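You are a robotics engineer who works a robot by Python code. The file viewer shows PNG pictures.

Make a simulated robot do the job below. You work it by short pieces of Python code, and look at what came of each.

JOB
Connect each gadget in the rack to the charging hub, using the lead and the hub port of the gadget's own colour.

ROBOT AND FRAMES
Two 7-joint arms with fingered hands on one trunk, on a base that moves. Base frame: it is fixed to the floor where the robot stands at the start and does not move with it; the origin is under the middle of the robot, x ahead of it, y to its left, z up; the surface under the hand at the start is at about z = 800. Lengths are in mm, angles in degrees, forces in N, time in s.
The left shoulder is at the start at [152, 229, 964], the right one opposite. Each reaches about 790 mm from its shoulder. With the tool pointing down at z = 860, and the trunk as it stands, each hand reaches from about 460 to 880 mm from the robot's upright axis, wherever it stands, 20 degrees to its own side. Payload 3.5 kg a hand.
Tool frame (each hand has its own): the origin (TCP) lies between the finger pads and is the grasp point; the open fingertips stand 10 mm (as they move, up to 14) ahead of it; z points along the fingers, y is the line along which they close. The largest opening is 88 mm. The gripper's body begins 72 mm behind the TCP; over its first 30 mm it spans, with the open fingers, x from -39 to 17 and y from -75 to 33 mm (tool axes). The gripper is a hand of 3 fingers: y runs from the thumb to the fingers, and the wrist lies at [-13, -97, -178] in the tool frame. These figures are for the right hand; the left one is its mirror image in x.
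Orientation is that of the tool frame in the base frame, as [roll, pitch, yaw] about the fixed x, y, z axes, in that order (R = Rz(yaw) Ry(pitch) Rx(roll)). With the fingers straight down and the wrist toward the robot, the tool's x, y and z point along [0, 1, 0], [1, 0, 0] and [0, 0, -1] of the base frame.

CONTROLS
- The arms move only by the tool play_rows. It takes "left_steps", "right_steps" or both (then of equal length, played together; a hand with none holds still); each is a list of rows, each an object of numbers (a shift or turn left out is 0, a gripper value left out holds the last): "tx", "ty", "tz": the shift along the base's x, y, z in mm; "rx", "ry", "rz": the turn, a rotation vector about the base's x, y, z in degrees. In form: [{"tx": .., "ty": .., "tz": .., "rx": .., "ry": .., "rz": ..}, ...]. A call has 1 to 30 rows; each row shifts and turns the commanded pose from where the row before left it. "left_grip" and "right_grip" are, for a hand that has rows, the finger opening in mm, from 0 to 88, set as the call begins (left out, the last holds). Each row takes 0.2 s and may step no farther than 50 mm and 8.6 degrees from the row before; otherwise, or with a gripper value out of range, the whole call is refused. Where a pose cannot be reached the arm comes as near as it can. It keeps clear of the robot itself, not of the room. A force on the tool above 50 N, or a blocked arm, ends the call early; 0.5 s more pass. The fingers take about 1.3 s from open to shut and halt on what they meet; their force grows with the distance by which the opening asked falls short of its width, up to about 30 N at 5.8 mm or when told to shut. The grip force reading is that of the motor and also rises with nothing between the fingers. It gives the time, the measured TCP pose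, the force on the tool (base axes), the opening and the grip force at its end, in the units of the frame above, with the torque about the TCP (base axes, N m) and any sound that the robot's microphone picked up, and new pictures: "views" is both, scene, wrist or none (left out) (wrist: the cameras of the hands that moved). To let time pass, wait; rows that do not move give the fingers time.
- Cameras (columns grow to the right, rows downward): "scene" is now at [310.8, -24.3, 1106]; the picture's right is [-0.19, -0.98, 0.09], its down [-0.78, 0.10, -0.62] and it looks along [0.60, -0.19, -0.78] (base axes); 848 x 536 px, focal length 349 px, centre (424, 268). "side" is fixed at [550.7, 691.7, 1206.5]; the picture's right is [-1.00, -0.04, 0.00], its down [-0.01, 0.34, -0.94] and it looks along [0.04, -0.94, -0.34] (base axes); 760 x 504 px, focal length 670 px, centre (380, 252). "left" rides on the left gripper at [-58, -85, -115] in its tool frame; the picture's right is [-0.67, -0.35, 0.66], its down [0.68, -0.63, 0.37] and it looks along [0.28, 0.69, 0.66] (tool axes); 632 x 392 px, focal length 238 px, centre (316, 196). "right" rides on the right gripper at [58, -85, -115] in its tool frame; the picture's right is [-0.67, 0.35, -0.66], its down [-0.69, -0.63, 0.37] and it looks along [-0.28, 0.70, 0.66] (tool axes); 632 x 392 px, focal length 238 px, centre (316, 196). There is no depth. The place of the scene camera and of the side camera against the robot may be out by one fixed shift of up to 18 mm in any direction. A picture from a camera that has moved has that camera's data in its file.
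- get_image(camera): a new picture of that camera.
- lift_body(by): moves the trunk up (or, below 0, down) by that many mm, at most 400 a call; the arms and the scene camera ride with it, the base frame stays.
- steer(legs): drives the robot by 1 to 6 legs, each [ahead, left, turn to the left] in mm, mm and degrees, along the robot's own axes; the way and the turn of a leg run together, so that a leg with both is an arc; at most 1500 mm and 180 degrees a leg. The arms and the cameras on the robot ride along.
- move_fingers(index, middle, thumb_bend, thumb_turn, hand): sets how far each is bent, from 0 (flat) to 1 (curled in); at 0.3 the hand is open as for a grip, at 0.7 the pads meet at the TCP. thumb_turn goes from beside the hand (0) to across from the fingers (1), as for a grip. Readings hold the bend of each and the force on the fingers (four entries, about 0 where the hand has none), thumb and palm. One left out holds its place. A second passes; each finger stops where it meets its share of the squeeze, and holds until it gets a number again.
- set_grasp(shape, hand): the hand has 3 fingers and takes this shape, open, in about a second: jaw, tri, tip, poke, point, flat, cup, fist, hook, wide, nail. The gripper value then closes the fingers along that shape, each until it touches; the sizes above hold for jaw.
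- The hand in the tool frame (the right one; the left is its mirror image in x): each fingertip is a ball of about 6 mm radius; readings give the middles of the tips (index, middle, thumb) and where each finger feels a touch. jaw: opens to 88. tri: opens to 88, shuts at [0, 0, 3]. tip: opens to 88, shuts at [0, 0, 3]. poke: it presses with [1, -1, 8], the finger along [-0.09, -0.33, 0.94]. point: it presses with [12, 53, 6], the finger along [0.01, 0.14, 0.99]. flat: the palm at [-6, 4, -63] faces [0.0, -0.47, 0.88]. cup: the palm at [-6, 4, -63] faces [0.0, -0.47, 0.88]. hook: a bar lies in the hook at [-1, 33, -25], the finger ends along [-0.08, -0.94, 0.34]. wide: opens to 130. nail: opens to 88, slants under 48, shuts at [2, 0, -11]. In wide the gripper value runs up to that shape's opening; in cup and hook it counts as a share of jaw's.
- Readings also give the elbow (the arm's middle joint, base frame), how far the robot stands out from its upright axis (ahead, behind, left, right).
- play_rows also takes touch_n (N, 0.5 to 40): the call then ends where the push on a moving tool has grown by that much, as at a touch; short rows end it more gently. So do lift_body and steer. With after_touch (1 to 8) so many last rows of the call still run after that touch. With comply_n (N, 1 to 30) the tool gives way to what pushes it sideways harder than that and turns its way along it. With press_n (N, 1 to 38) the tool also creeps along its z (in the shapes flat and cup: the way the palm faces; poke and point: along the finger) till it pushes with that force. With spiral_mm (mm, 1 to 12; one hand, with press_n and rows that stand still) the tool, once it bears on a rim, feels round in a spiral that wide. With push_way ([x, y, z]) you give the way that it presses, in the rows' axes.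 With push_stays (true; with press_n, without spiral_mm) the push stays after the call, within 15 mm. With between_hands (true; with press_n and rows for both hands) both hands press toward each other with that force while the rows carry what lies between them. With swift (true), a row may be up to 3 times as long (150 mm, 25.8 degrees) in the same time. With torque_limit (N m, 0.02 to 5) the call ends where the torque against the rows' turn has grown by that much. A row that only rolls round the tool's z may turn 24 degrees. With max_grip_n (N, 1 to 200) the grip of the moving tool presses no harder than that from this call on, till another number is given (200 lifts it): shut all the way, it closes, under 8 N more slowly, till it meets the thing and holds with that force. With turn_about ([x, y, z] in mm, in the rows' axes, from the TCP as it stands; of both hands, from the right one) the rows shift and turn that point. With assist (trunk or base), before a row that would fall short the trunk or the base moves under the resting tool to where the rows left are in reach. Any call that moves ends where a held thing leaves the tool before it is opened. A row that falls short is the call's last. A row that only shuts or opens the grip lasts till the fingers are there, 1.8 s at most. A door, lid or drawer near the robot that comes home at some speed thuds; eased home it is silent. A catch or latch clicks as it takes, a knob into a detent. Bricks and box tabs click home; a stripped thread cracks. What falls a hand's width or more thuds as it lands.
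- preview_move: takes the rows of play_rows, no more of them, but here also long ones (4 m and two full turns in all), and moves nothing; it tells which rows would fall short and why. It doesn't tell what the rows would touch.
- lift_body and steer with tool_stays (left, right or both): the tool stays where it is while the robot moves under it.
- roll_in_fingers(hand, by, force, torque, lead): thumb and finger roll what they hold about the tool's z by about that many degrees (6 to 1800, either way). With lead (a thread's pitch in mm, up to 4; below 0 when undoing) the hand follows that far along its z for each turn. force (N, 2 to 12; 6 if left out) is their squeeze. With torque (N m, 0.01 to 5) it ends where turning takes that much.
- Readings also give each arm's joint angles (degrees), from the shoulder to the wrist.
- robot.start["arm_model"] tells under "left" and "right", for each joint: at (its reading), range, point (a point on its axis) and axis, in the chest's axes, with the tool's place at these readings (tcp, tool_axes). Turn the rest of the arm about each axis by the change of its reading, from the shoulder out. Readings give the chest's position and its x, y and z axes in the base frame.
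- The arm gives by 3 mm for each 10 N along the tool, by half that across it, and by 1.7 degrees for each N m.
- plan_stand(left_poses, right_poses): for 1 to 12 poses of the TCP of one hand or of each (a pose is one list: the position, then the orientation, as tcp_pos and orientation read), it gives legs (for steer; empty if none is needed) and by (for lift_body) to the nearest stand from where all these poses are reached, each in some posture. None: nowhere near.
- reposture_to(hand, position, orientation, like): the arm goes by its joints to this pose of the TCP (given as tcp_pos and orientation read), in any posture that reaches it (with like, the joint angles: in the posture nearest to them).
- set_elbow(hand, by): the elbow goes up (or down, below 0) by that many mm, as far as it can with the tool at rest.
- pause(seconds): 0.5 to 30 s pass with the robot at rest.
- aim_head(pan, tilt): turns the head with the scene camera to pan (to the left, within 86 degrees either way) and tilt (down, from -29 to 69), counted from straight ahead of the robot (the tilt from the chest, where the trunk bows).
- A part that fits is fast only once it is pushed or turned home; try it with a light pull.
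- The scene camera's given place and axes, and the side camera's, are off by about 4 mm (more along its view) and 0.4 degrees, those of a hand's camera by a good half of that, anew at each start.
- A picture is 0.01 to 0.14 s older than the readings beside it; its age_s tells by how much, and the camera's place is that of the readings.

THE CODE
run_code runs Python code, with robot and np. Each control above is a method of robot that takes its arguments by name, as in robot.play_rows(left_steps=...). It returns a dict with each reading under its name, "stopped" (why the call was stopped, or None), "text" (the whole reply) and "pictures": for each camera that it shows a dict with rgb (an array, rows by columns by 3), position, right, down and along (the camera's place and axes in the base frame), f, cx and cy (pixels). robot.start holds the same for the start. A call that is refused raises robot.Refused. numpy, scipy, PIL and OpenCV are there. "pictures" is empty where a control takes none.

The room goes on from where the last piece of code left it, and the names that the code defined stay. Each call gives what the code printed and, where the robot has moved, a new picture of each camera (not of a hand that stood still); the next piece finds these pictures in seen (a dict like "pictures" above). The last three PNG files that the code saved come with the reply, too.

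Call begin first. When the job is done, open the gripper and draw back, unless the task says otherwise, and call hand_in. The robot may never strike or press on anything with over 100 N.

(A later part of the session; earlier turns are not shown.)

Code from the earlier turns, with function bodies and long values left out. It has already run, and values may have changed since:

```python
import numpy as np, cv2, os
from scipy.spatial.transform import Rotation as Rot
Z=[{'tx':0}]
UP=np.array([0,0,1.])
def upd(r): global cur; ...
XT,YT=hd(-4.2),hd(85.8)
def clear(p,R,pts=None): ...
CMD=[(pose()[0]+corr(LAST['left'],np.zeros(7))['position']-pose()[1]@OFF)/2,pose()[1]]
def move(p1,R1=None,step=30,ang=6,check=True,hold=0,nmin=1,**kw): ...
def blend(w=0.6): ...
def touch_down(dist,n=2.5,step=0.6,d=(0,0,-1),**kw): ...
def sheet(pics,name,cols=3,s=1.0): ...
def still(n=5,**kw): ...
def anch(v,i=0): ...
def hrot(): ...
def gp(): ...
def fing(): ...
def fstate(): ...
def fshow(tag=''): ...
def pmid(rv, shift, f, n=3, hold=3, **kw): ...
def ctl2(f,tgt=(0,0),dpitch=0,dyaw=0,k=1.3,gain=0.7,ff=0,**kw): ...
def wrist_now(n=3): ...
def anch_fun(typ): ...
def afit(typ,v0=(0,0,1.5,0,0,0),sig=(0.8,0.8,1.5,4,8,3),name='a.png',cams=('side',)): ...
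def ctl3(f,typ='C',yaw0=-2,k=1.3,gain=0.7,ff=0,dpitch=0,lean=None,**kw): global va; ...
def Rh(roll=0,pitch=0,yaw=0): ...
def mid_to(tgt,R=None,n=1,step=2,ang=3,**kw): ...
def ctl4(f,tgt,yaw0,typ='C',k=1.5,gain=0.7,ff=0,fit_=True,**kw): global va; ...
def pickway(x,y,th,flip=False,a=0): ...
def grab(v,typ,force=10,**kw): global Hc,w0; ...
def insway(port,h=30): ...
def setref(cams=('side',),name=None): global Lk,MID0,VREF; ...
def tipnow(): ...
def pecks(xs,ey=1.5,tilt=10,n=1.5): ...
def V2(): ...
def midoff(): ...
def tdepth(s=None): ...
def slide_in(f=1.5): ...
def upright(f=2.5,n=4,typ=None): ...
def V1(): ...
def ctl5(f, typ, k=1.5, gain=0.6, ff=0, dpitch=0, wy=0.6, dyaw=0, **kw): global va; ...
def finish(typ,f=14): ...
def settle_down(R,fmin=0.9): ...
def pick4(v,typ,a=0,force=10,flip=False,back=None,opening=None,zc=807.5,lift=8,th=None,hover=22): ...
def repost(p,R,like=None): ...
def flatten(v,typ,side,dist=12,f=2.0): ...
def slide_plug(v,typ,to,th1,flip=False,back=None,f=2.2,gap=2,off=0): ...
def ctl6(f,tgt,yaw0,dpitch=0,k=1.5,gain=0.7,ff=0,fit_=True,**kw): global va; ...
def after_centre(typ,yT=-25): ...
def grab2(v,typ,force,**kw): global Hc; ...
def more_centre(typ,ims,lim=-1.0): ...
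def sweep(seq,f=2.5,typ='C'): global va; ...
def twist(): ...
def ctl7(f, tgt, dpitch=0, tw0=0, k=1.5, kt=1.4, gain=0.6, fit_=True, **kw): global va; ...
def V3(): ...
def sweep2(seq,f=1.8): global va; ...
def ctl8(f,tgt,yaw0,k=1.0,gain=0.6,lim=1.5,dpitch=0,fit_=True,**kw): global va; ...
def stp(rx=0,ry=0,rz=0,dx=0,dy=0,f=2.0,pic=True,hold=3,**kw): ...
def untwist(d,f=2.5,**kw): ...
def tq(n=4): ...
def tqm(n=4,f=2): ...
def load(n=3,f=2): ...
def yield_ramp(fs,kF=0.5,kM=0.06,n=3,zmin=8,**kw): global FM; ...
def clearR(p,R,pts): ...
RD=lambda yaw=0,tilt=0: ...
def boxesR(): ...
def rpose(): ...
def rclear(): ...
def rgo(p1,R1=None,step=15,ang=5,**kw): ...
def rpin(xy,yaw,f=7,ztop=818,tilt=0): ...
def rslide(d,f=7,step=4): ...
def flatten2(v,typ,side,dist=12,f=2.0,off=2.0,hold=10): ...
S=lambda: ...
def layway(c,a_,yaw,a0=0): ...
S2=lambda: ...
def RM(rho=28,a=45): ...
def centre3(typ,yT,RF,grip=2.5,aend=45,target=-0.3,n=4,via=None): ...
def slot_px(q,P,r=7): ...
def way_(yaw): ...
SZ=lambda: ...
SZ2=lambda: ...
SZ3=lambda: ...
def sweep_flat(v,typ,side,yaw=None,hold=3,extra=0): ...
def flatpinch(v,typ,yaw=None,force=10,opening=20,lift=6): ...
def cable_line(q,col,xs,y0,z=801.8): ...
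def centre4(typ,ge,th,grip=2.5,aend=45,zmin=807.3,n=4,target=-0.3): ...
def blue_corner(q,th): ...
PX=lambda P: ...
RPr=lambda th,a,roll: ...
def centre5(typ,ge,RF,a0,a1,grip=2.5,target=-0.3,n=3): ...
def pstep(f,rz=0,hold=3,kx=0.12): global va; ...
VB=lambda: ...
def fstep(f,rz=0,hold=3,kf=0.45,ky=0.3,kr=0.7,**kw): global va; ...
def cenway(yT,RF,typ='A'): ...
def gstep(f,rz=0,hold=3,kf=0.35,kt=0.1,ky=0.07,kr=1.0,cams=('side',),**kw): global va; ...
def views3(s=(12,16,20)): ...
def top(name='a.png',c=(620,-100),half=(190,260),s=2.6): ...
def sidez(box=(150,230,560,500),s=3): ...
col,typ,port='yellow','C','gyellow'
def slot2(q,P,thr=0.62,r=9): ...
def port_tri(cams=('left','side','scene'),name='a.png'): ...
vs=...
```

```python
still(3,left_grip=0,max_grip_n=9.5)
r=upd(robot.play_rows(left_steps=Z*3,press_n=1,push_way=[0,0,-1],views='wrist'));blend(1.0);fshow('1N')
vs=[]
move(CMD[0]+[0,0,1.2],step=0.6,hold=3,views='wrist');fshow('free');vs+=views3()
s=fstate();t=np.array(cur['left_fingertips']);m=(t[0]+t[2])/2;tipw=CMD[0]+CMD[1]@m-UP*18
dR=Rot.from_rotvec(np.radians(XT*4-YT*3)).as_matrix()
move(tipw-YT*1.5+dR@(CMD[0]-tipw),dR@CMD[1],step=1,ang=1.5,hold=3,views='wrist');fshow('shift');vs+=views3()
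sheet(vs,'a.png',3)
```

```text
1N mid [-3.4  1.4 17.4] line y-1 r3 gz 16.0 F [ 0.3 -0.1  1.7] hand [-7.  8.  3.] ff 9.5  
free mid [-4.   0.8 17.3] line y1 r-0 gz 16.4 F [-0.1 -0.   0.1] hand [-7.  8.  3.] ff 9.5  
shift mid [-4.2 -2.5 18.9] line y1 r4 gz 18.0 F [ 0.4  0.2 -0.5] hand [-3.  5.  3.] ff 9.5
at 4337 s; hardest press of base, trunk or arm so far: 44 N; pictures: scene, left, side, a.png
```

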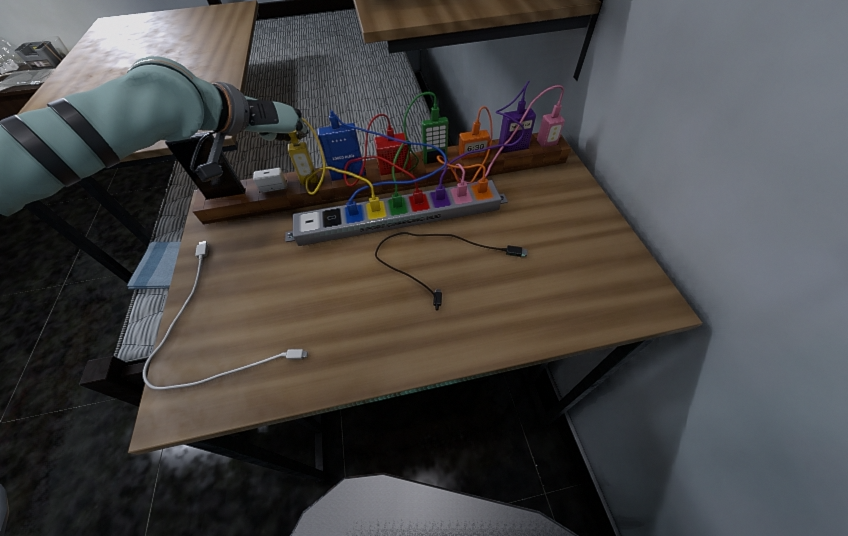

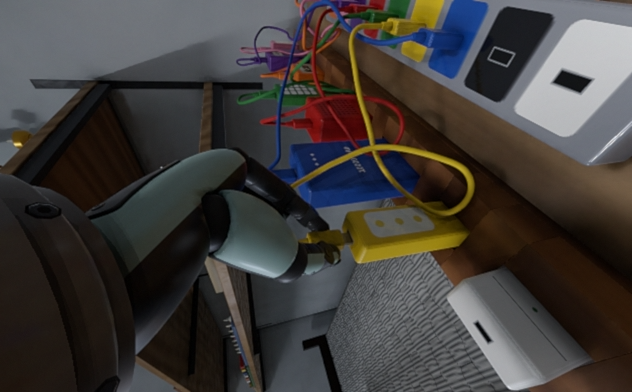

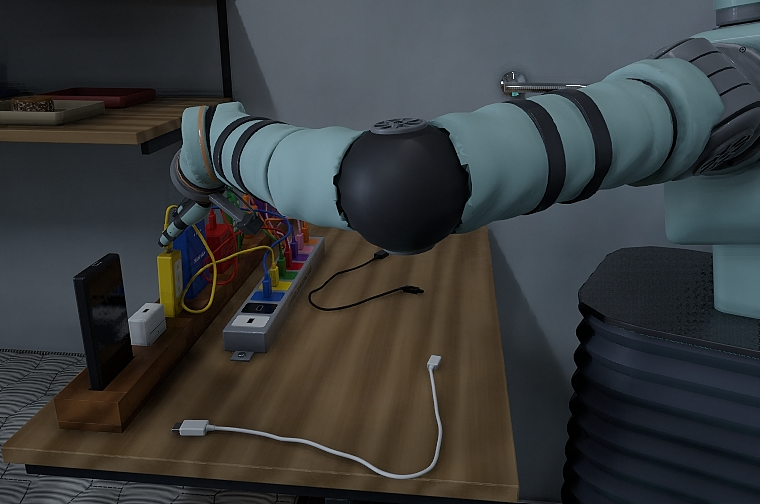

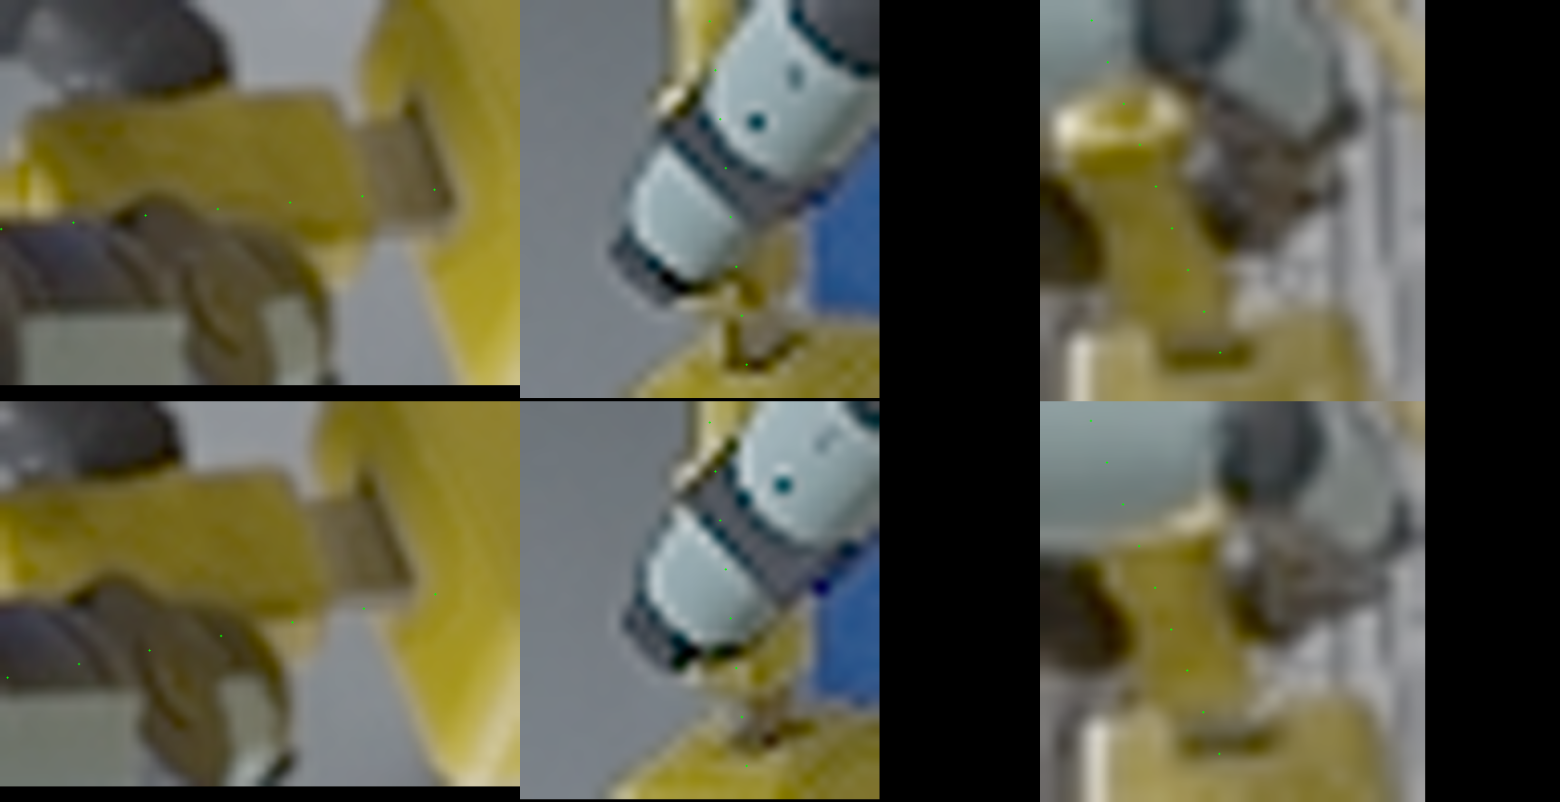

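```python
r=touch_down(5,n=1.2,step=0.5);fshow('down')
ims=[];vs=[]
for f in (3,4.5,6):
    h=ctl6(f,(-2.8,-0.3),0,dpitch=2,k=0.0,gain=0.6,fit_=False)
    va=afit(typ,v0=(-2,0.5,1.0,1,0,0),sig=(1,1,1.5,4,8,3),name=None);vs+=views3()
sheet(vs,'a.png',3);print(cur['left_fingertips'])
```

```text
down mid [-3.7 -1.4 17.2] line y1 r4 gz 16.4 F [0.5 0.8 0.7] hand [-3.  5.  3.] ff 9.4 stopped in row 4 (left hand): the force on the tool changed by as much as was asked; the commanded pose now lies on the row's line, as far along as the tool got 
f3.0 mid [-3.3 -0.5 16.6] line y-1 r6 gz 15.4 F [ 0.4 -0.2  3. ] hand [-3.  7.  3.] ff 9.2  
afit port [-2.1  1.8] depth 0.1 tilt [ 4.1 -6.1  4.4] sd [0.2 0.2 0.2 0.9 0.9 0.9]
f4.5 mid [-3.1 -0.4 15.6] line y-1 r6 gz 14.4 F [0.7 0.2 3.6] hand [-3.  9.  3.] ff 9.5  
afit port [-0.7  1.4] depth 0.4 tilt [ 3.2 -8.5  3.5] sd [0.2 0.2 0.2 0.9 0.9 1.1]
f6.0 mid [-2.  -0.3 15.1] line y-3 r8 gz 13.6 F [ 0.  -0.5  5.4] hand [-3. 11.  4.] ff 9.5  
afit port [-0.6  1.7] depth 0.6 tilt [ 4.  -7.9  3.6] sd [0.2 0.2 0.2 0.9 0.9 1.2]
[[-0.2, 10.8, 3.4], [6.8, -1.7, -48.5], [3.9, -8.8, 1.7]]
at 4346 s; hardest press of base, trunk or arm so far: 44 N; pictures: scene, left, side, a.png
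```

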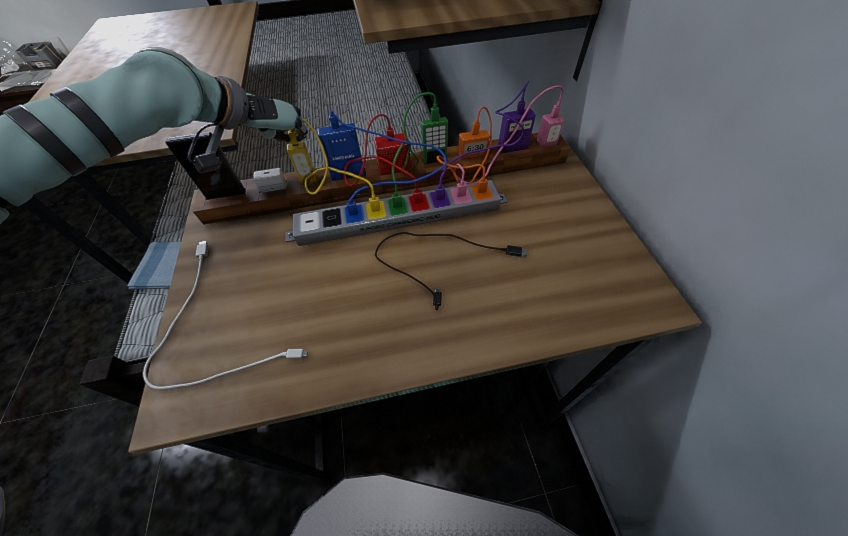

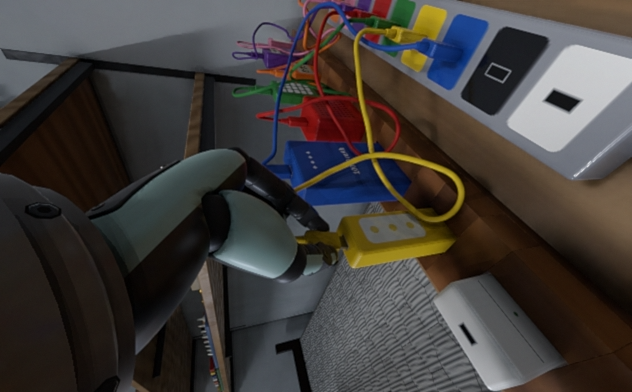

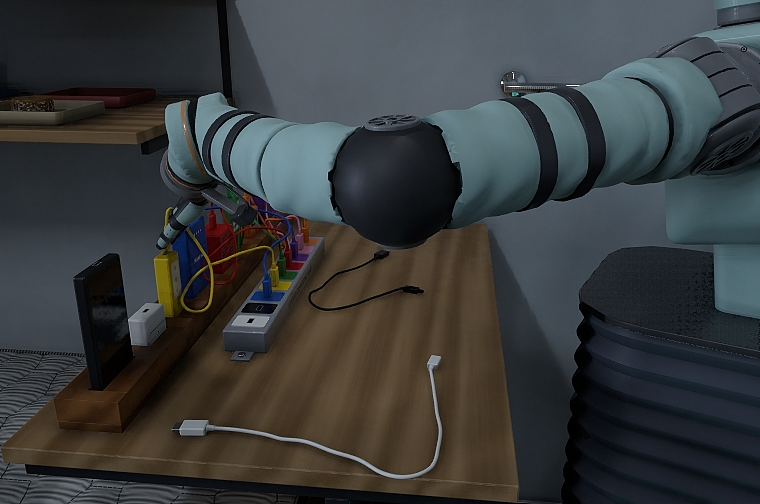

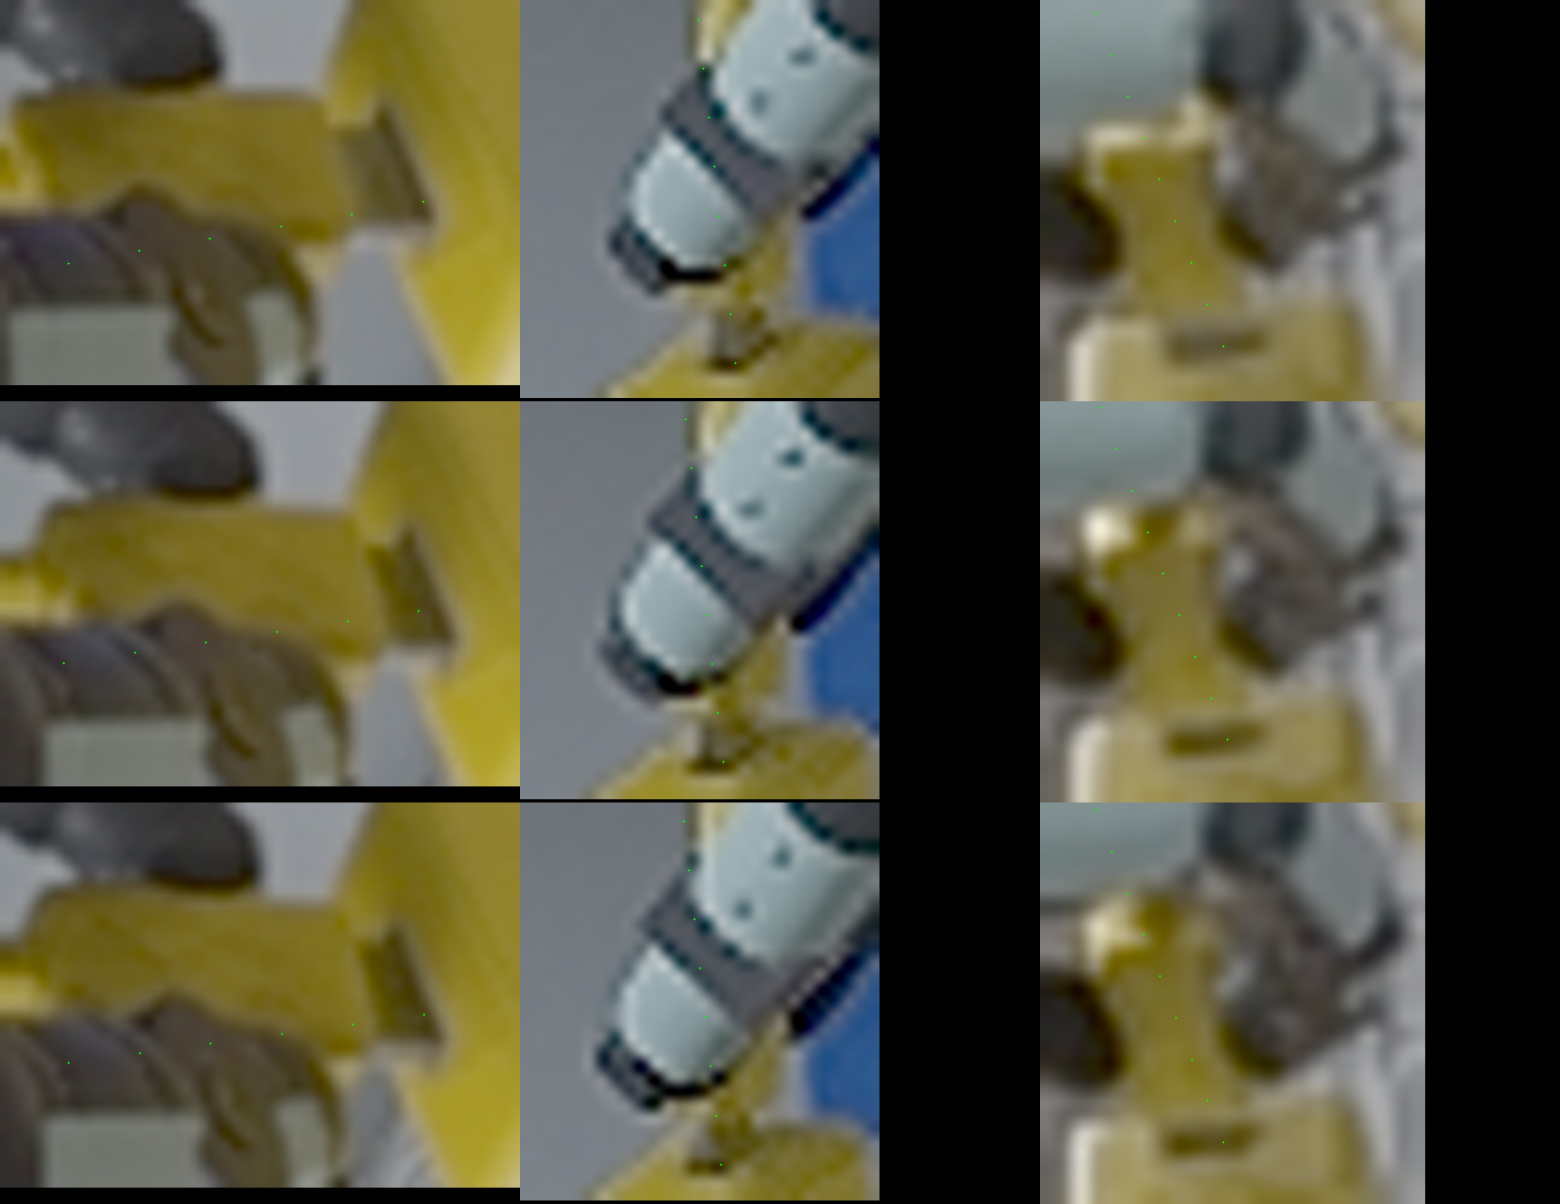

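```python
still(3,left_grip=0,max_grip_n=11)
ims=[];vs=[]
for f in (6,6,7):
    h=ctl6(f,(-0.3,1.2),0,dpitch=2,k=0.0,ff=-1,gain=0.6,fit_=False)
    va=afit(typ,v0=(0,1.0,1.0,1,-2,0),sig=(1,1,1.5,4,8,3),name=None);vs+=views3()
    if h: break
sheet(vs,'a.png',3);print(cur['left_fingertips'])
```

```text
f6.0 mid [-1.  -0.5 14.4] line y-2 r12 gz 13.8 F [ 0.5 -0.7  5.2] hand [-5. 13.  7.] ff 10.4  
afit port [-0.6  2.2] depth 0.5 tilt [ 7.3 -6.8  0.1] sd [0.2 0.2 0.2 0.8 1.  0.7]
f6.0 mid [-1.1  0.2 14.3] line y-4 r14 gz 13.3 F [ 0.7 -0.8  6.5] hand [-6. 15.  8.] ff 10.4  
afit port [-0.8  3.1] depth 0.5 tilt [ 7.2 -6.  -0.3] sd [0.2 0.2 0.2 0.8 1.1 0.8]
f7.0 mid [-0.2 -0.1 14. ] line y-3 r10 gz 12.8 F [ 0.7 -1.1  6.6] hand [-7. 17. 11.] ff 10.7  
afit port [-0.7  3.1] depth 0.9 tilt [ 7.7 -1.3  0.7] sd [0.2 0.2 0.1 0.7 0.8 0.9]
[[-1.9, 12.4, 4.0], [6.8, -1.7, -48.5], [5.2, -6.9, 1.6]]
at 4352 s; hardest press of base, trunk or arm so far: 44 N; pictures: scene, left, side, a.png
```

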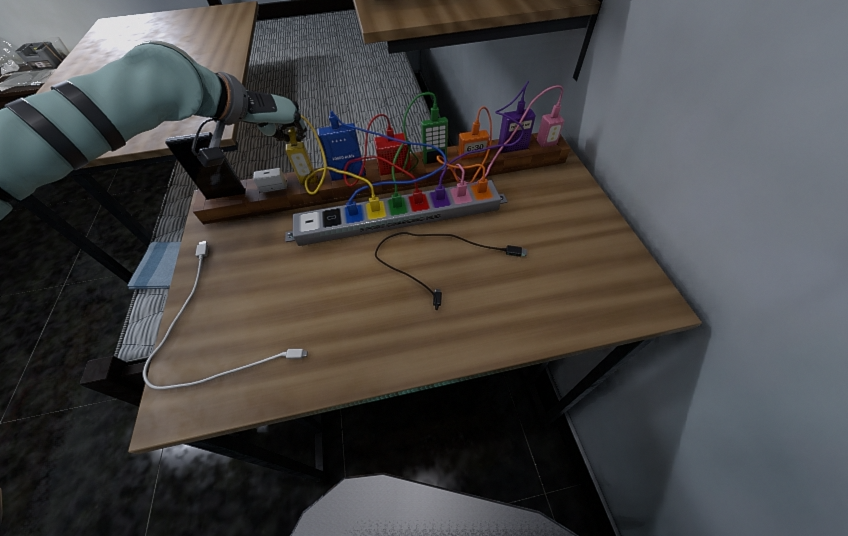

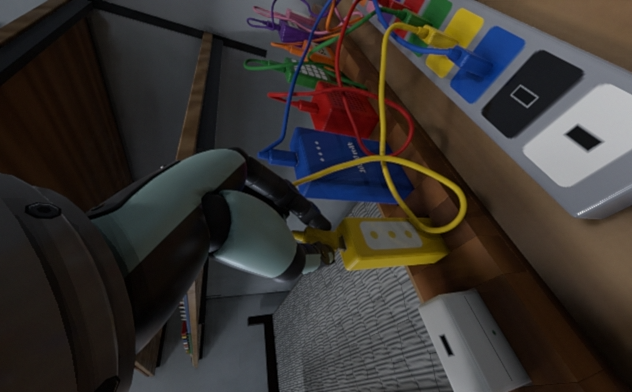

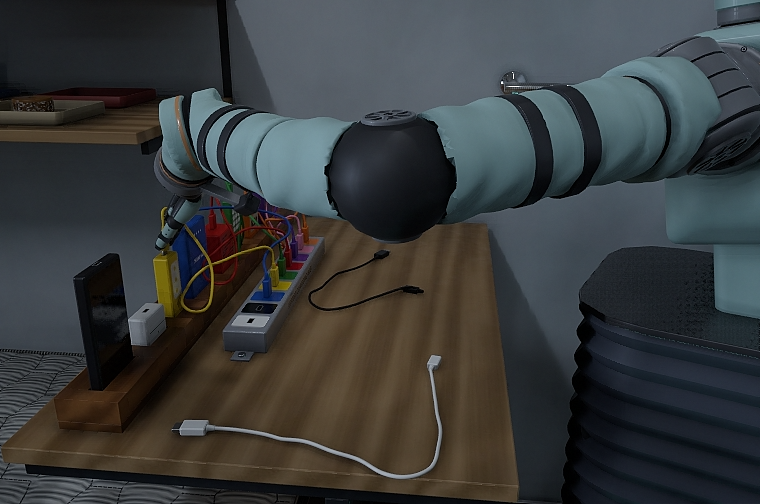

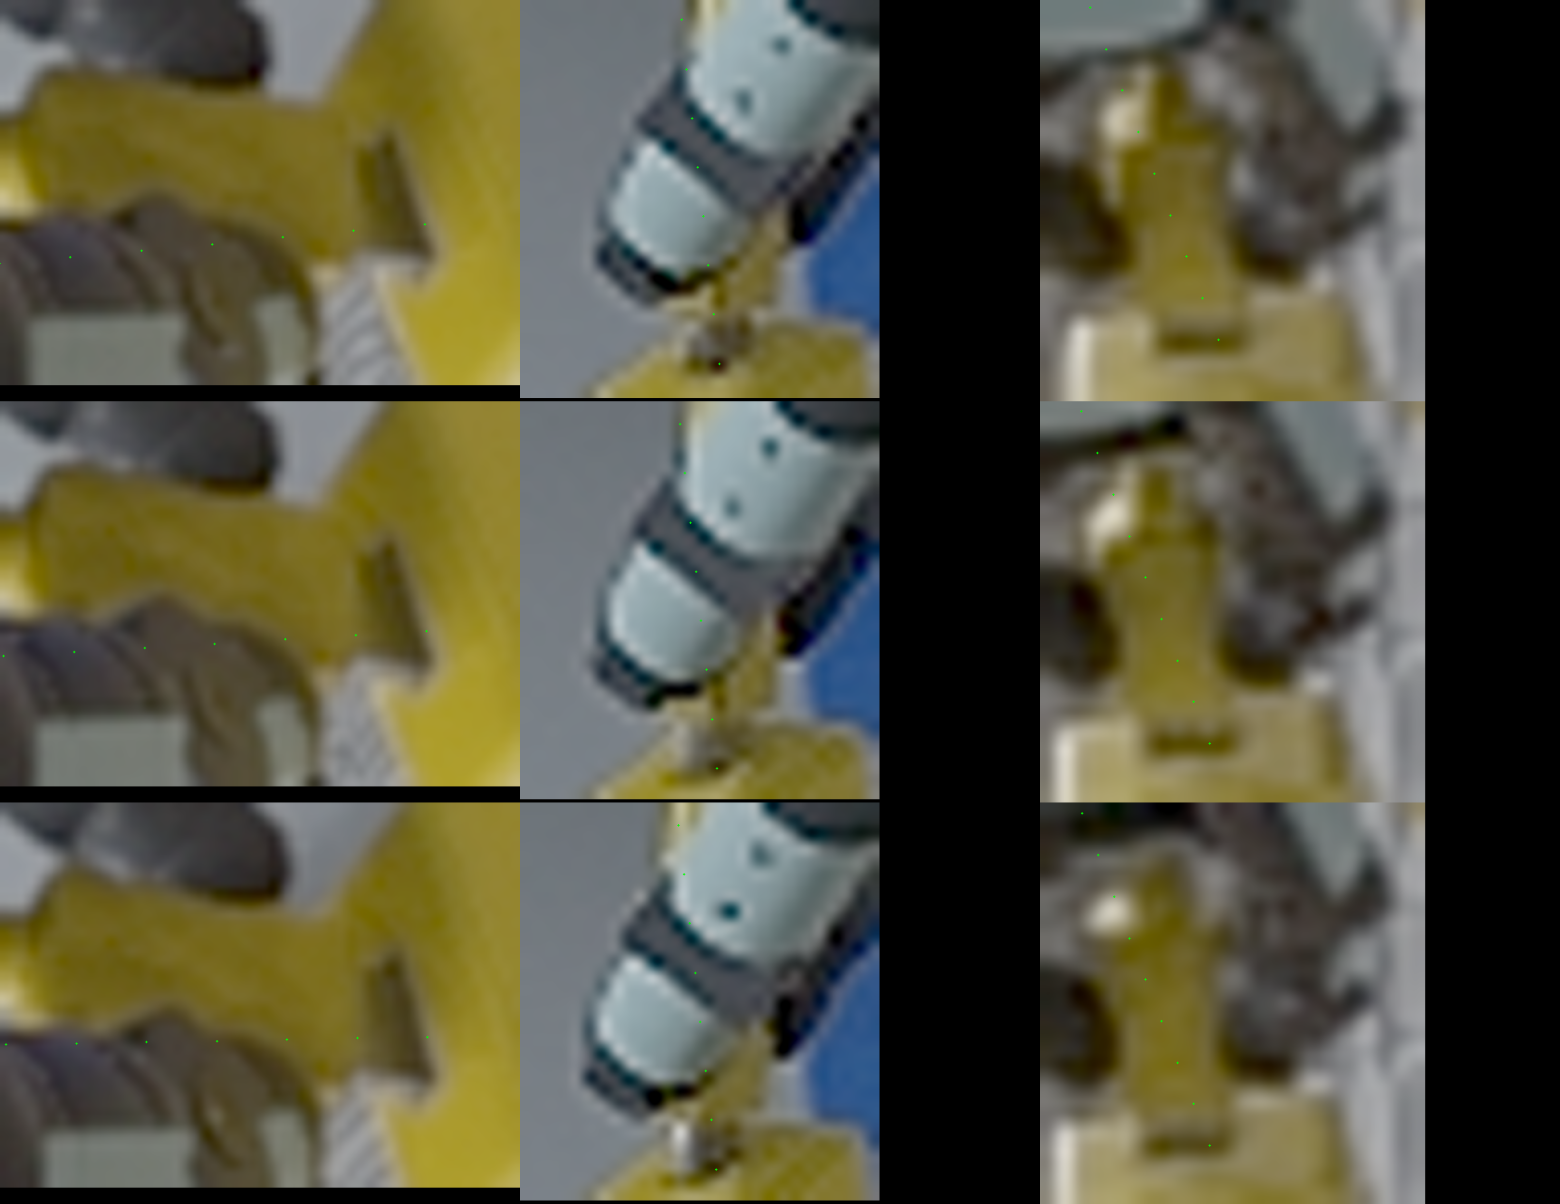

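```python
ims=[];vs=[]
for f in (4,4,4):
    h=ctl6(f,(-0.2,3.6),-3,dpitch=0,k=0.0,ff=-1.5,gain=0.6,fit_=False)
    va=afit(typ,v0=(0,2.5,1.0,3,0,0),sig=(1,1,1.5,4,8,3),name=None);vs+=views3()
    if h: break
sheet(vs,'a.png',3);print(cur['left_fingertips'])
```

```text
f4.0 mid [-0.4  1.6 14.7] line y-3 r9 gz 13.4 F [ 0.1 -1.2  3.7] hand [-8. 17. 10.] ff 10.9  
afit port [-0.5  4.7] depth 0.7 tilt [ 8.  -2.3  4.1] sd [0.2 0.2 0.2 0.8 1.  0.9]
f4.0 mid [ 0.5  3.9 15.3] line y2 r6 gz 13.7 F [ 0.5 -1.5  4.3] hand [-10.  17.  10.] ff 12.4  
afit port [-0.4  4.7] depth 1.1 tilt [4.7 2.4 9.4] sd [0.2 0.2 0.1 0.8 1.  1. ]
f4.0 mid [ 0.2  3.9 15.1] line y-1 r4 gz 13.4 F [-0.1 -0.9  3.9] hand [-11.  18.   7.] ff 12.2  
afit port [-0.2  4.7] depth 0.9 tilt [3.5 0.7 8.9] sd [0.2 0.2 0.1 0.8 0.9 0.9]
[[0.3, 11.0, 4.0], [6.8, -1.7, -48.5], [5.2, -6.9, 1.6]]
at 4357 s; hardest press of base, trunk or arm so far: 44 N; pictures: scene, left, side, a.png
```

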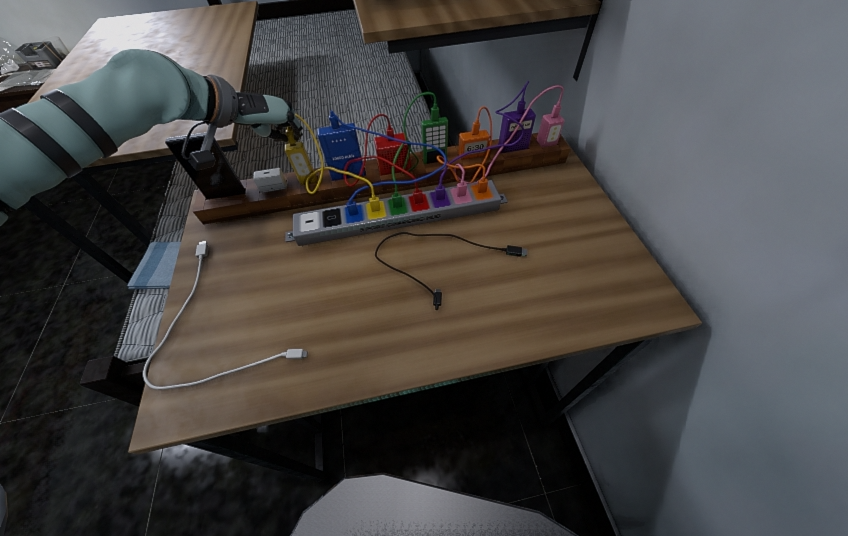

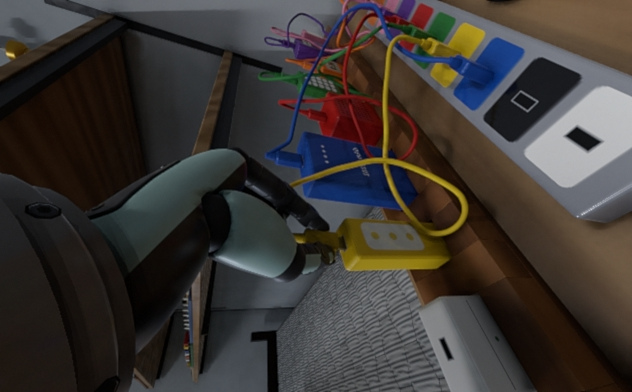

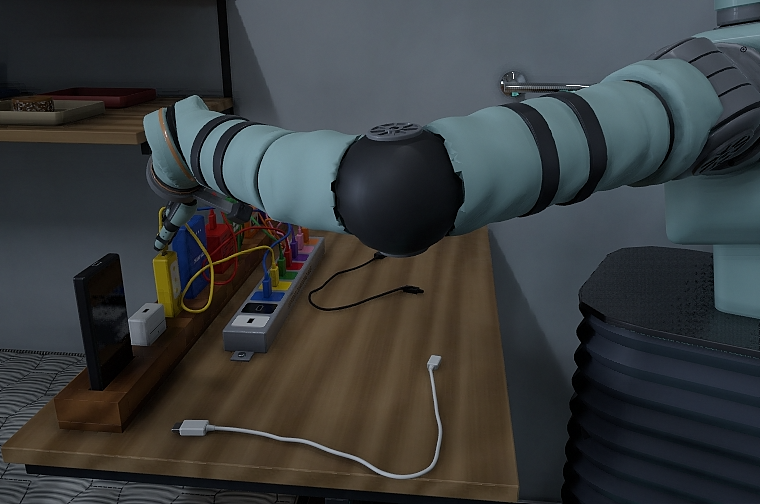

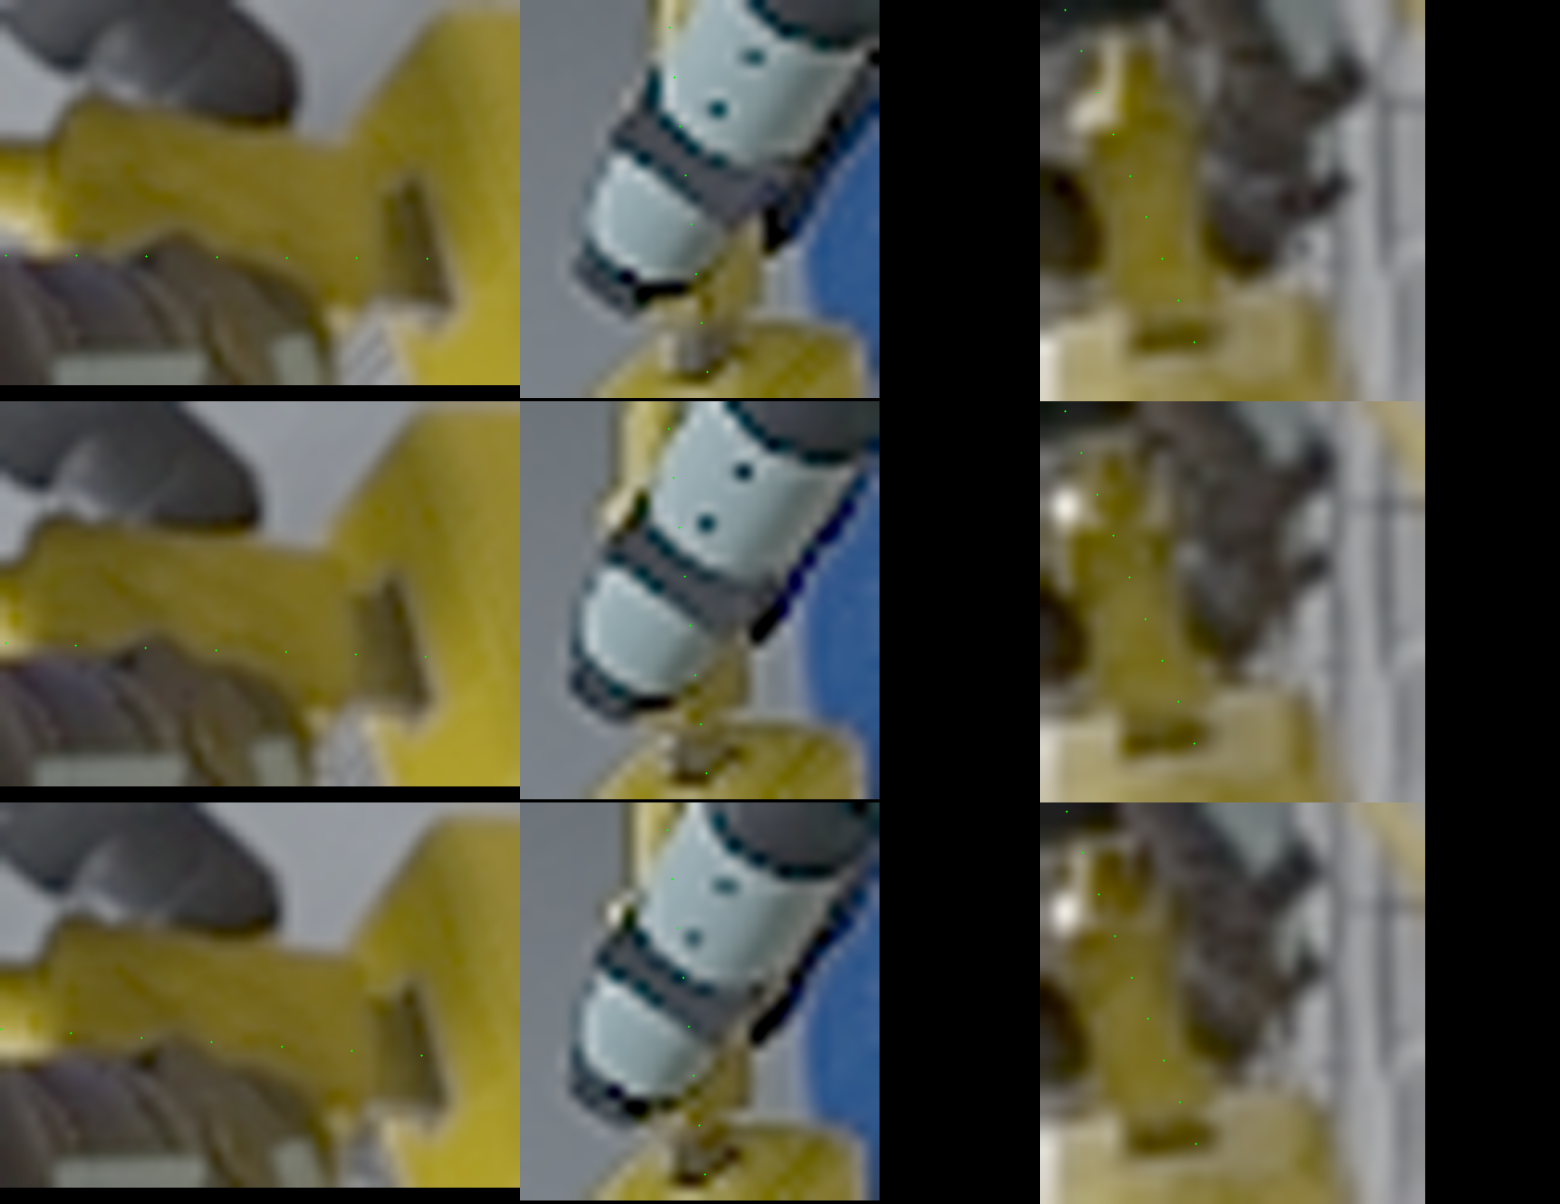

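```python
ims=[];vs=[]
for f in (4.5,6.5,8.5):
    h=ctl6(f,(-0.7,5.6),-2,dpitch=0,k=1.0,ff=0,gain=0.6,fit_=False)
    va=afit(typ,v0=(0,4.5,1.0,0,0,0),sig=(1,1,1.5,4,8,3),name=None);vs+=views3()
    if h: break
sheet(vs,'a.png',3);print(cur['left_fingertips'],cur['left_joint angles'],clear(*CMD))
```

```text
f4.5 mid [ 0.1  4.5 15.4] line y-1 r3 gz 13.7 F [ 0.3 -0.8  4.9] hand [-12.  18.   7.] ff 12.1  
afit port [-0.4  5.8] depth 0.6 tilt [3.7 0.6 3.9] sd [0.2 0.2 0.1 0.8 0.8 0.9]
f6.5 mid [-0.8  4.8 14.9] line y-2 r1 gz 13.1 F [ 0.5 -0.7  5.8] hand [-14.  18.   6.] ff 12.1  
afit port [-0.7  5.4] depth 0.7 tilt [2.4 0.8 4.3] sd [0.3 0.3 0.2 1.  1.1 0.9]
f8.5 mid [-0.8  4.5 13.4] line y-2 r-0 gz 11.5 F [ 0.4 -1.   7.8] hand [-15.  18.   6.] ff 12.2  
afit port [-0.5  4.8] depth 1.4 tilt [ 1.4 -0.2  2.6] sd [0.3 0.3 0.2 1.1 1.3 0.9]
[[0.3, 11.0, 4.0], [6.8, -1.7, -48.5], [5.2, -6.9, 1.6]] [49.6, 74.4, -36.2, 84.2, 113.4, -43.2, -45.6] (19.4, 'blue', 'h12')
at 4366 s; hardest press of base, trunk or arm so far: 44 N; pictures: scene, left, side, a.png
```

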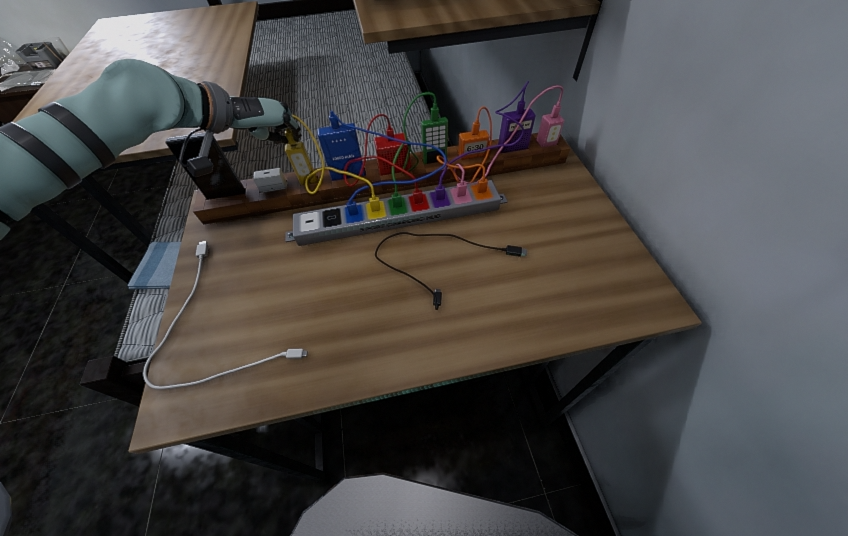

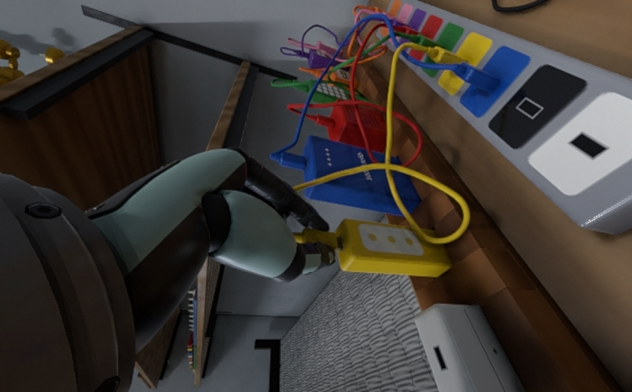

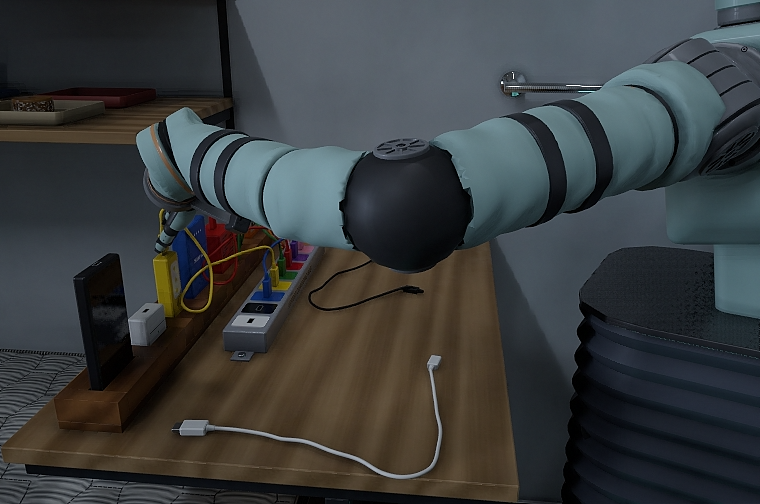

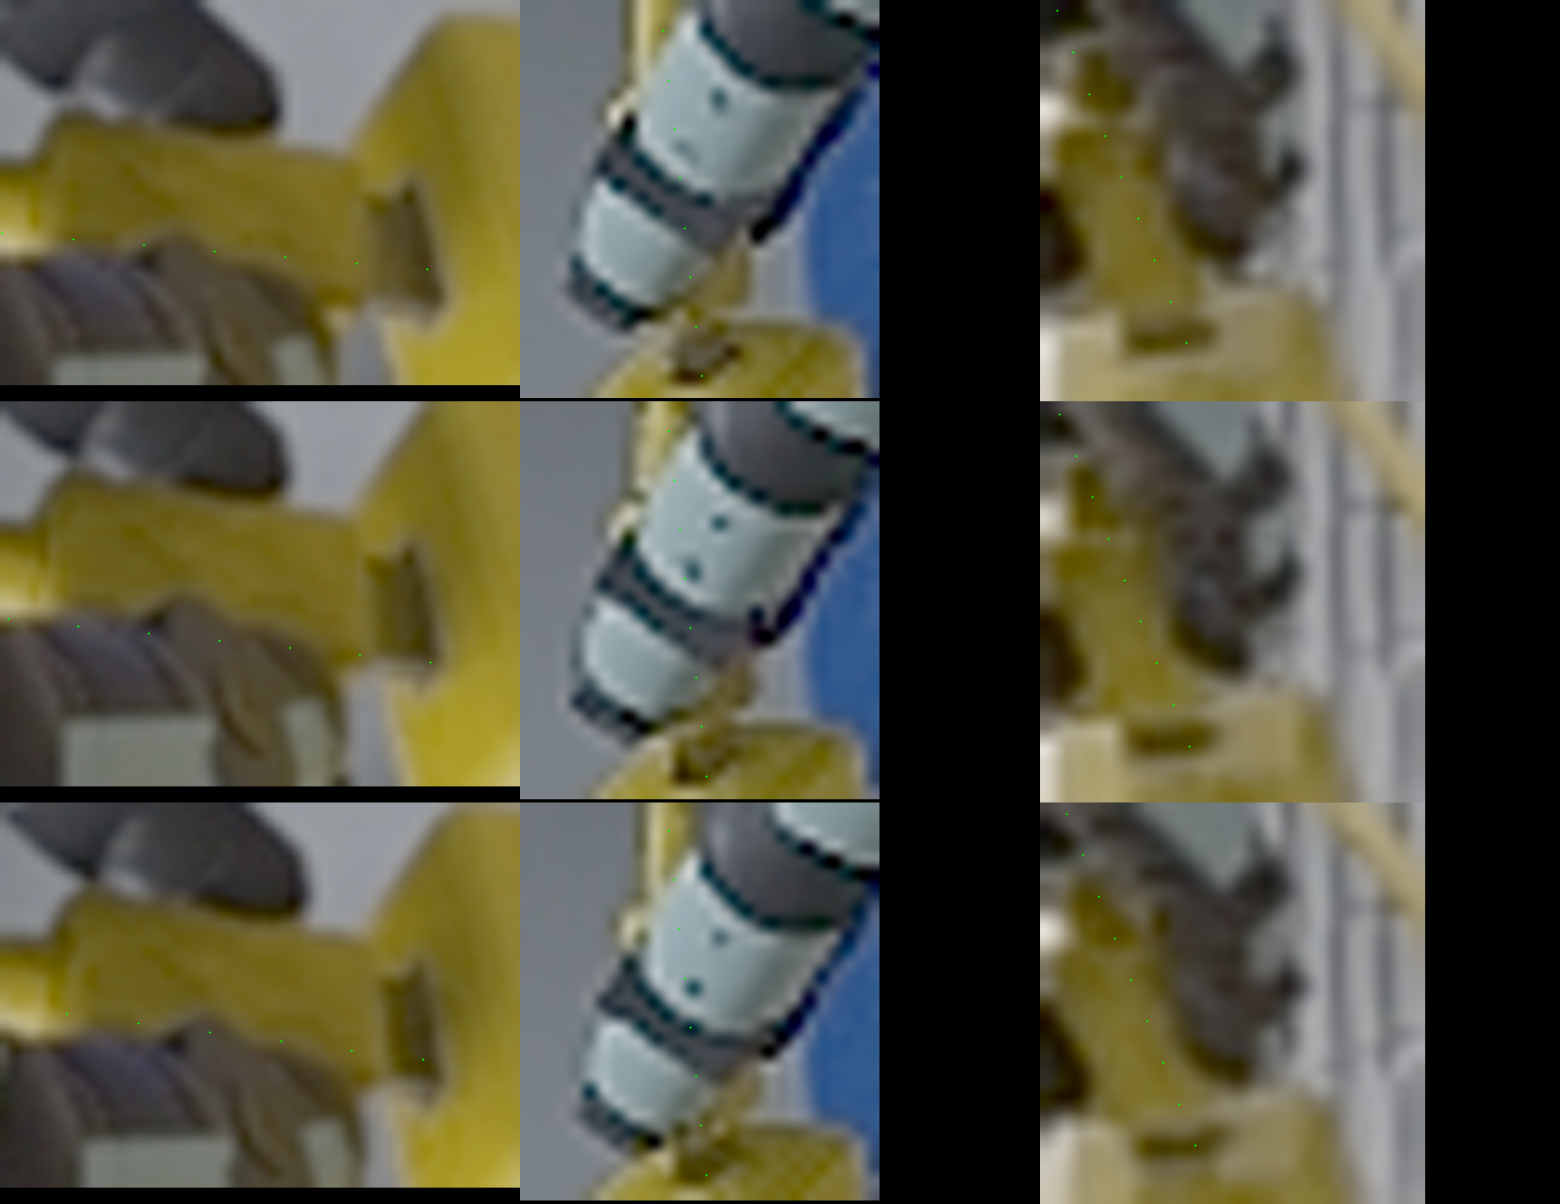

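```python
ims=[];vs=[]
for f in (10,11,12):
    h=ctl6(f,(-0.8,4.5),-2,dpitch=0,k=0.6,ff=0,gain=0.5,fit_=False)
    va=afit(typ,v0=(0,4.0,va[2]+0.5,0,0,0),sig=(1,1,1.5,4,8,3),name=None);vs+=views3()
    if h or fstate()['mid'][2]<8: break
sheet(vs,'a.png',3);print(h,cur['left_fingertips'],clear(*CMD))
```

```text
f10.0 mid [-1.2  4.8 12.9] line y-2 r-0 gz 11.0 F [ 0.1 -1.1  9.6] hand [-15.  18.   6.] ff 12.3  
afit port [-0.1  4. ] depth 2.1 tilt [-0.4 -1.4  4.6] sd [0.3 0.3 0.2 1.1 1.4 1. ]
f11.0 mid [-0.7  4.9 12.2] line y-2 r-1 gz 10.3 F [-0.  -1.3 10.5] hand [-16.  18.   6.] ff 12.7  
afit port [-0.3  3.8] depth 2.8 tilt [0.7 3.  5.4] sd [0.4 0.4 0.2 1.2 1.3 1.1]
f12.0 mid [-0.9  4.1 10.9] line y-2 r-2 gz 9.0 F [-0.2 -1.7 11. ] hand [-17.  18.   6.] ff 13.0  
afit port [-0.3  3.2] depth 3.5 tilt [-0.3  1.2  3. ] sd [0.3 0.3 0.2 1.1 1.2 0.9]
False [[0.3, 11.0, 4.0], [6.8, -1.7, -48.5], [5.2, -6.9, 1.6]] (20.0, 'blue', 'h12')
at 4370 s; hardest press of base, trunk or arm so far: 44 N; pictures: scene, side, a.png
```

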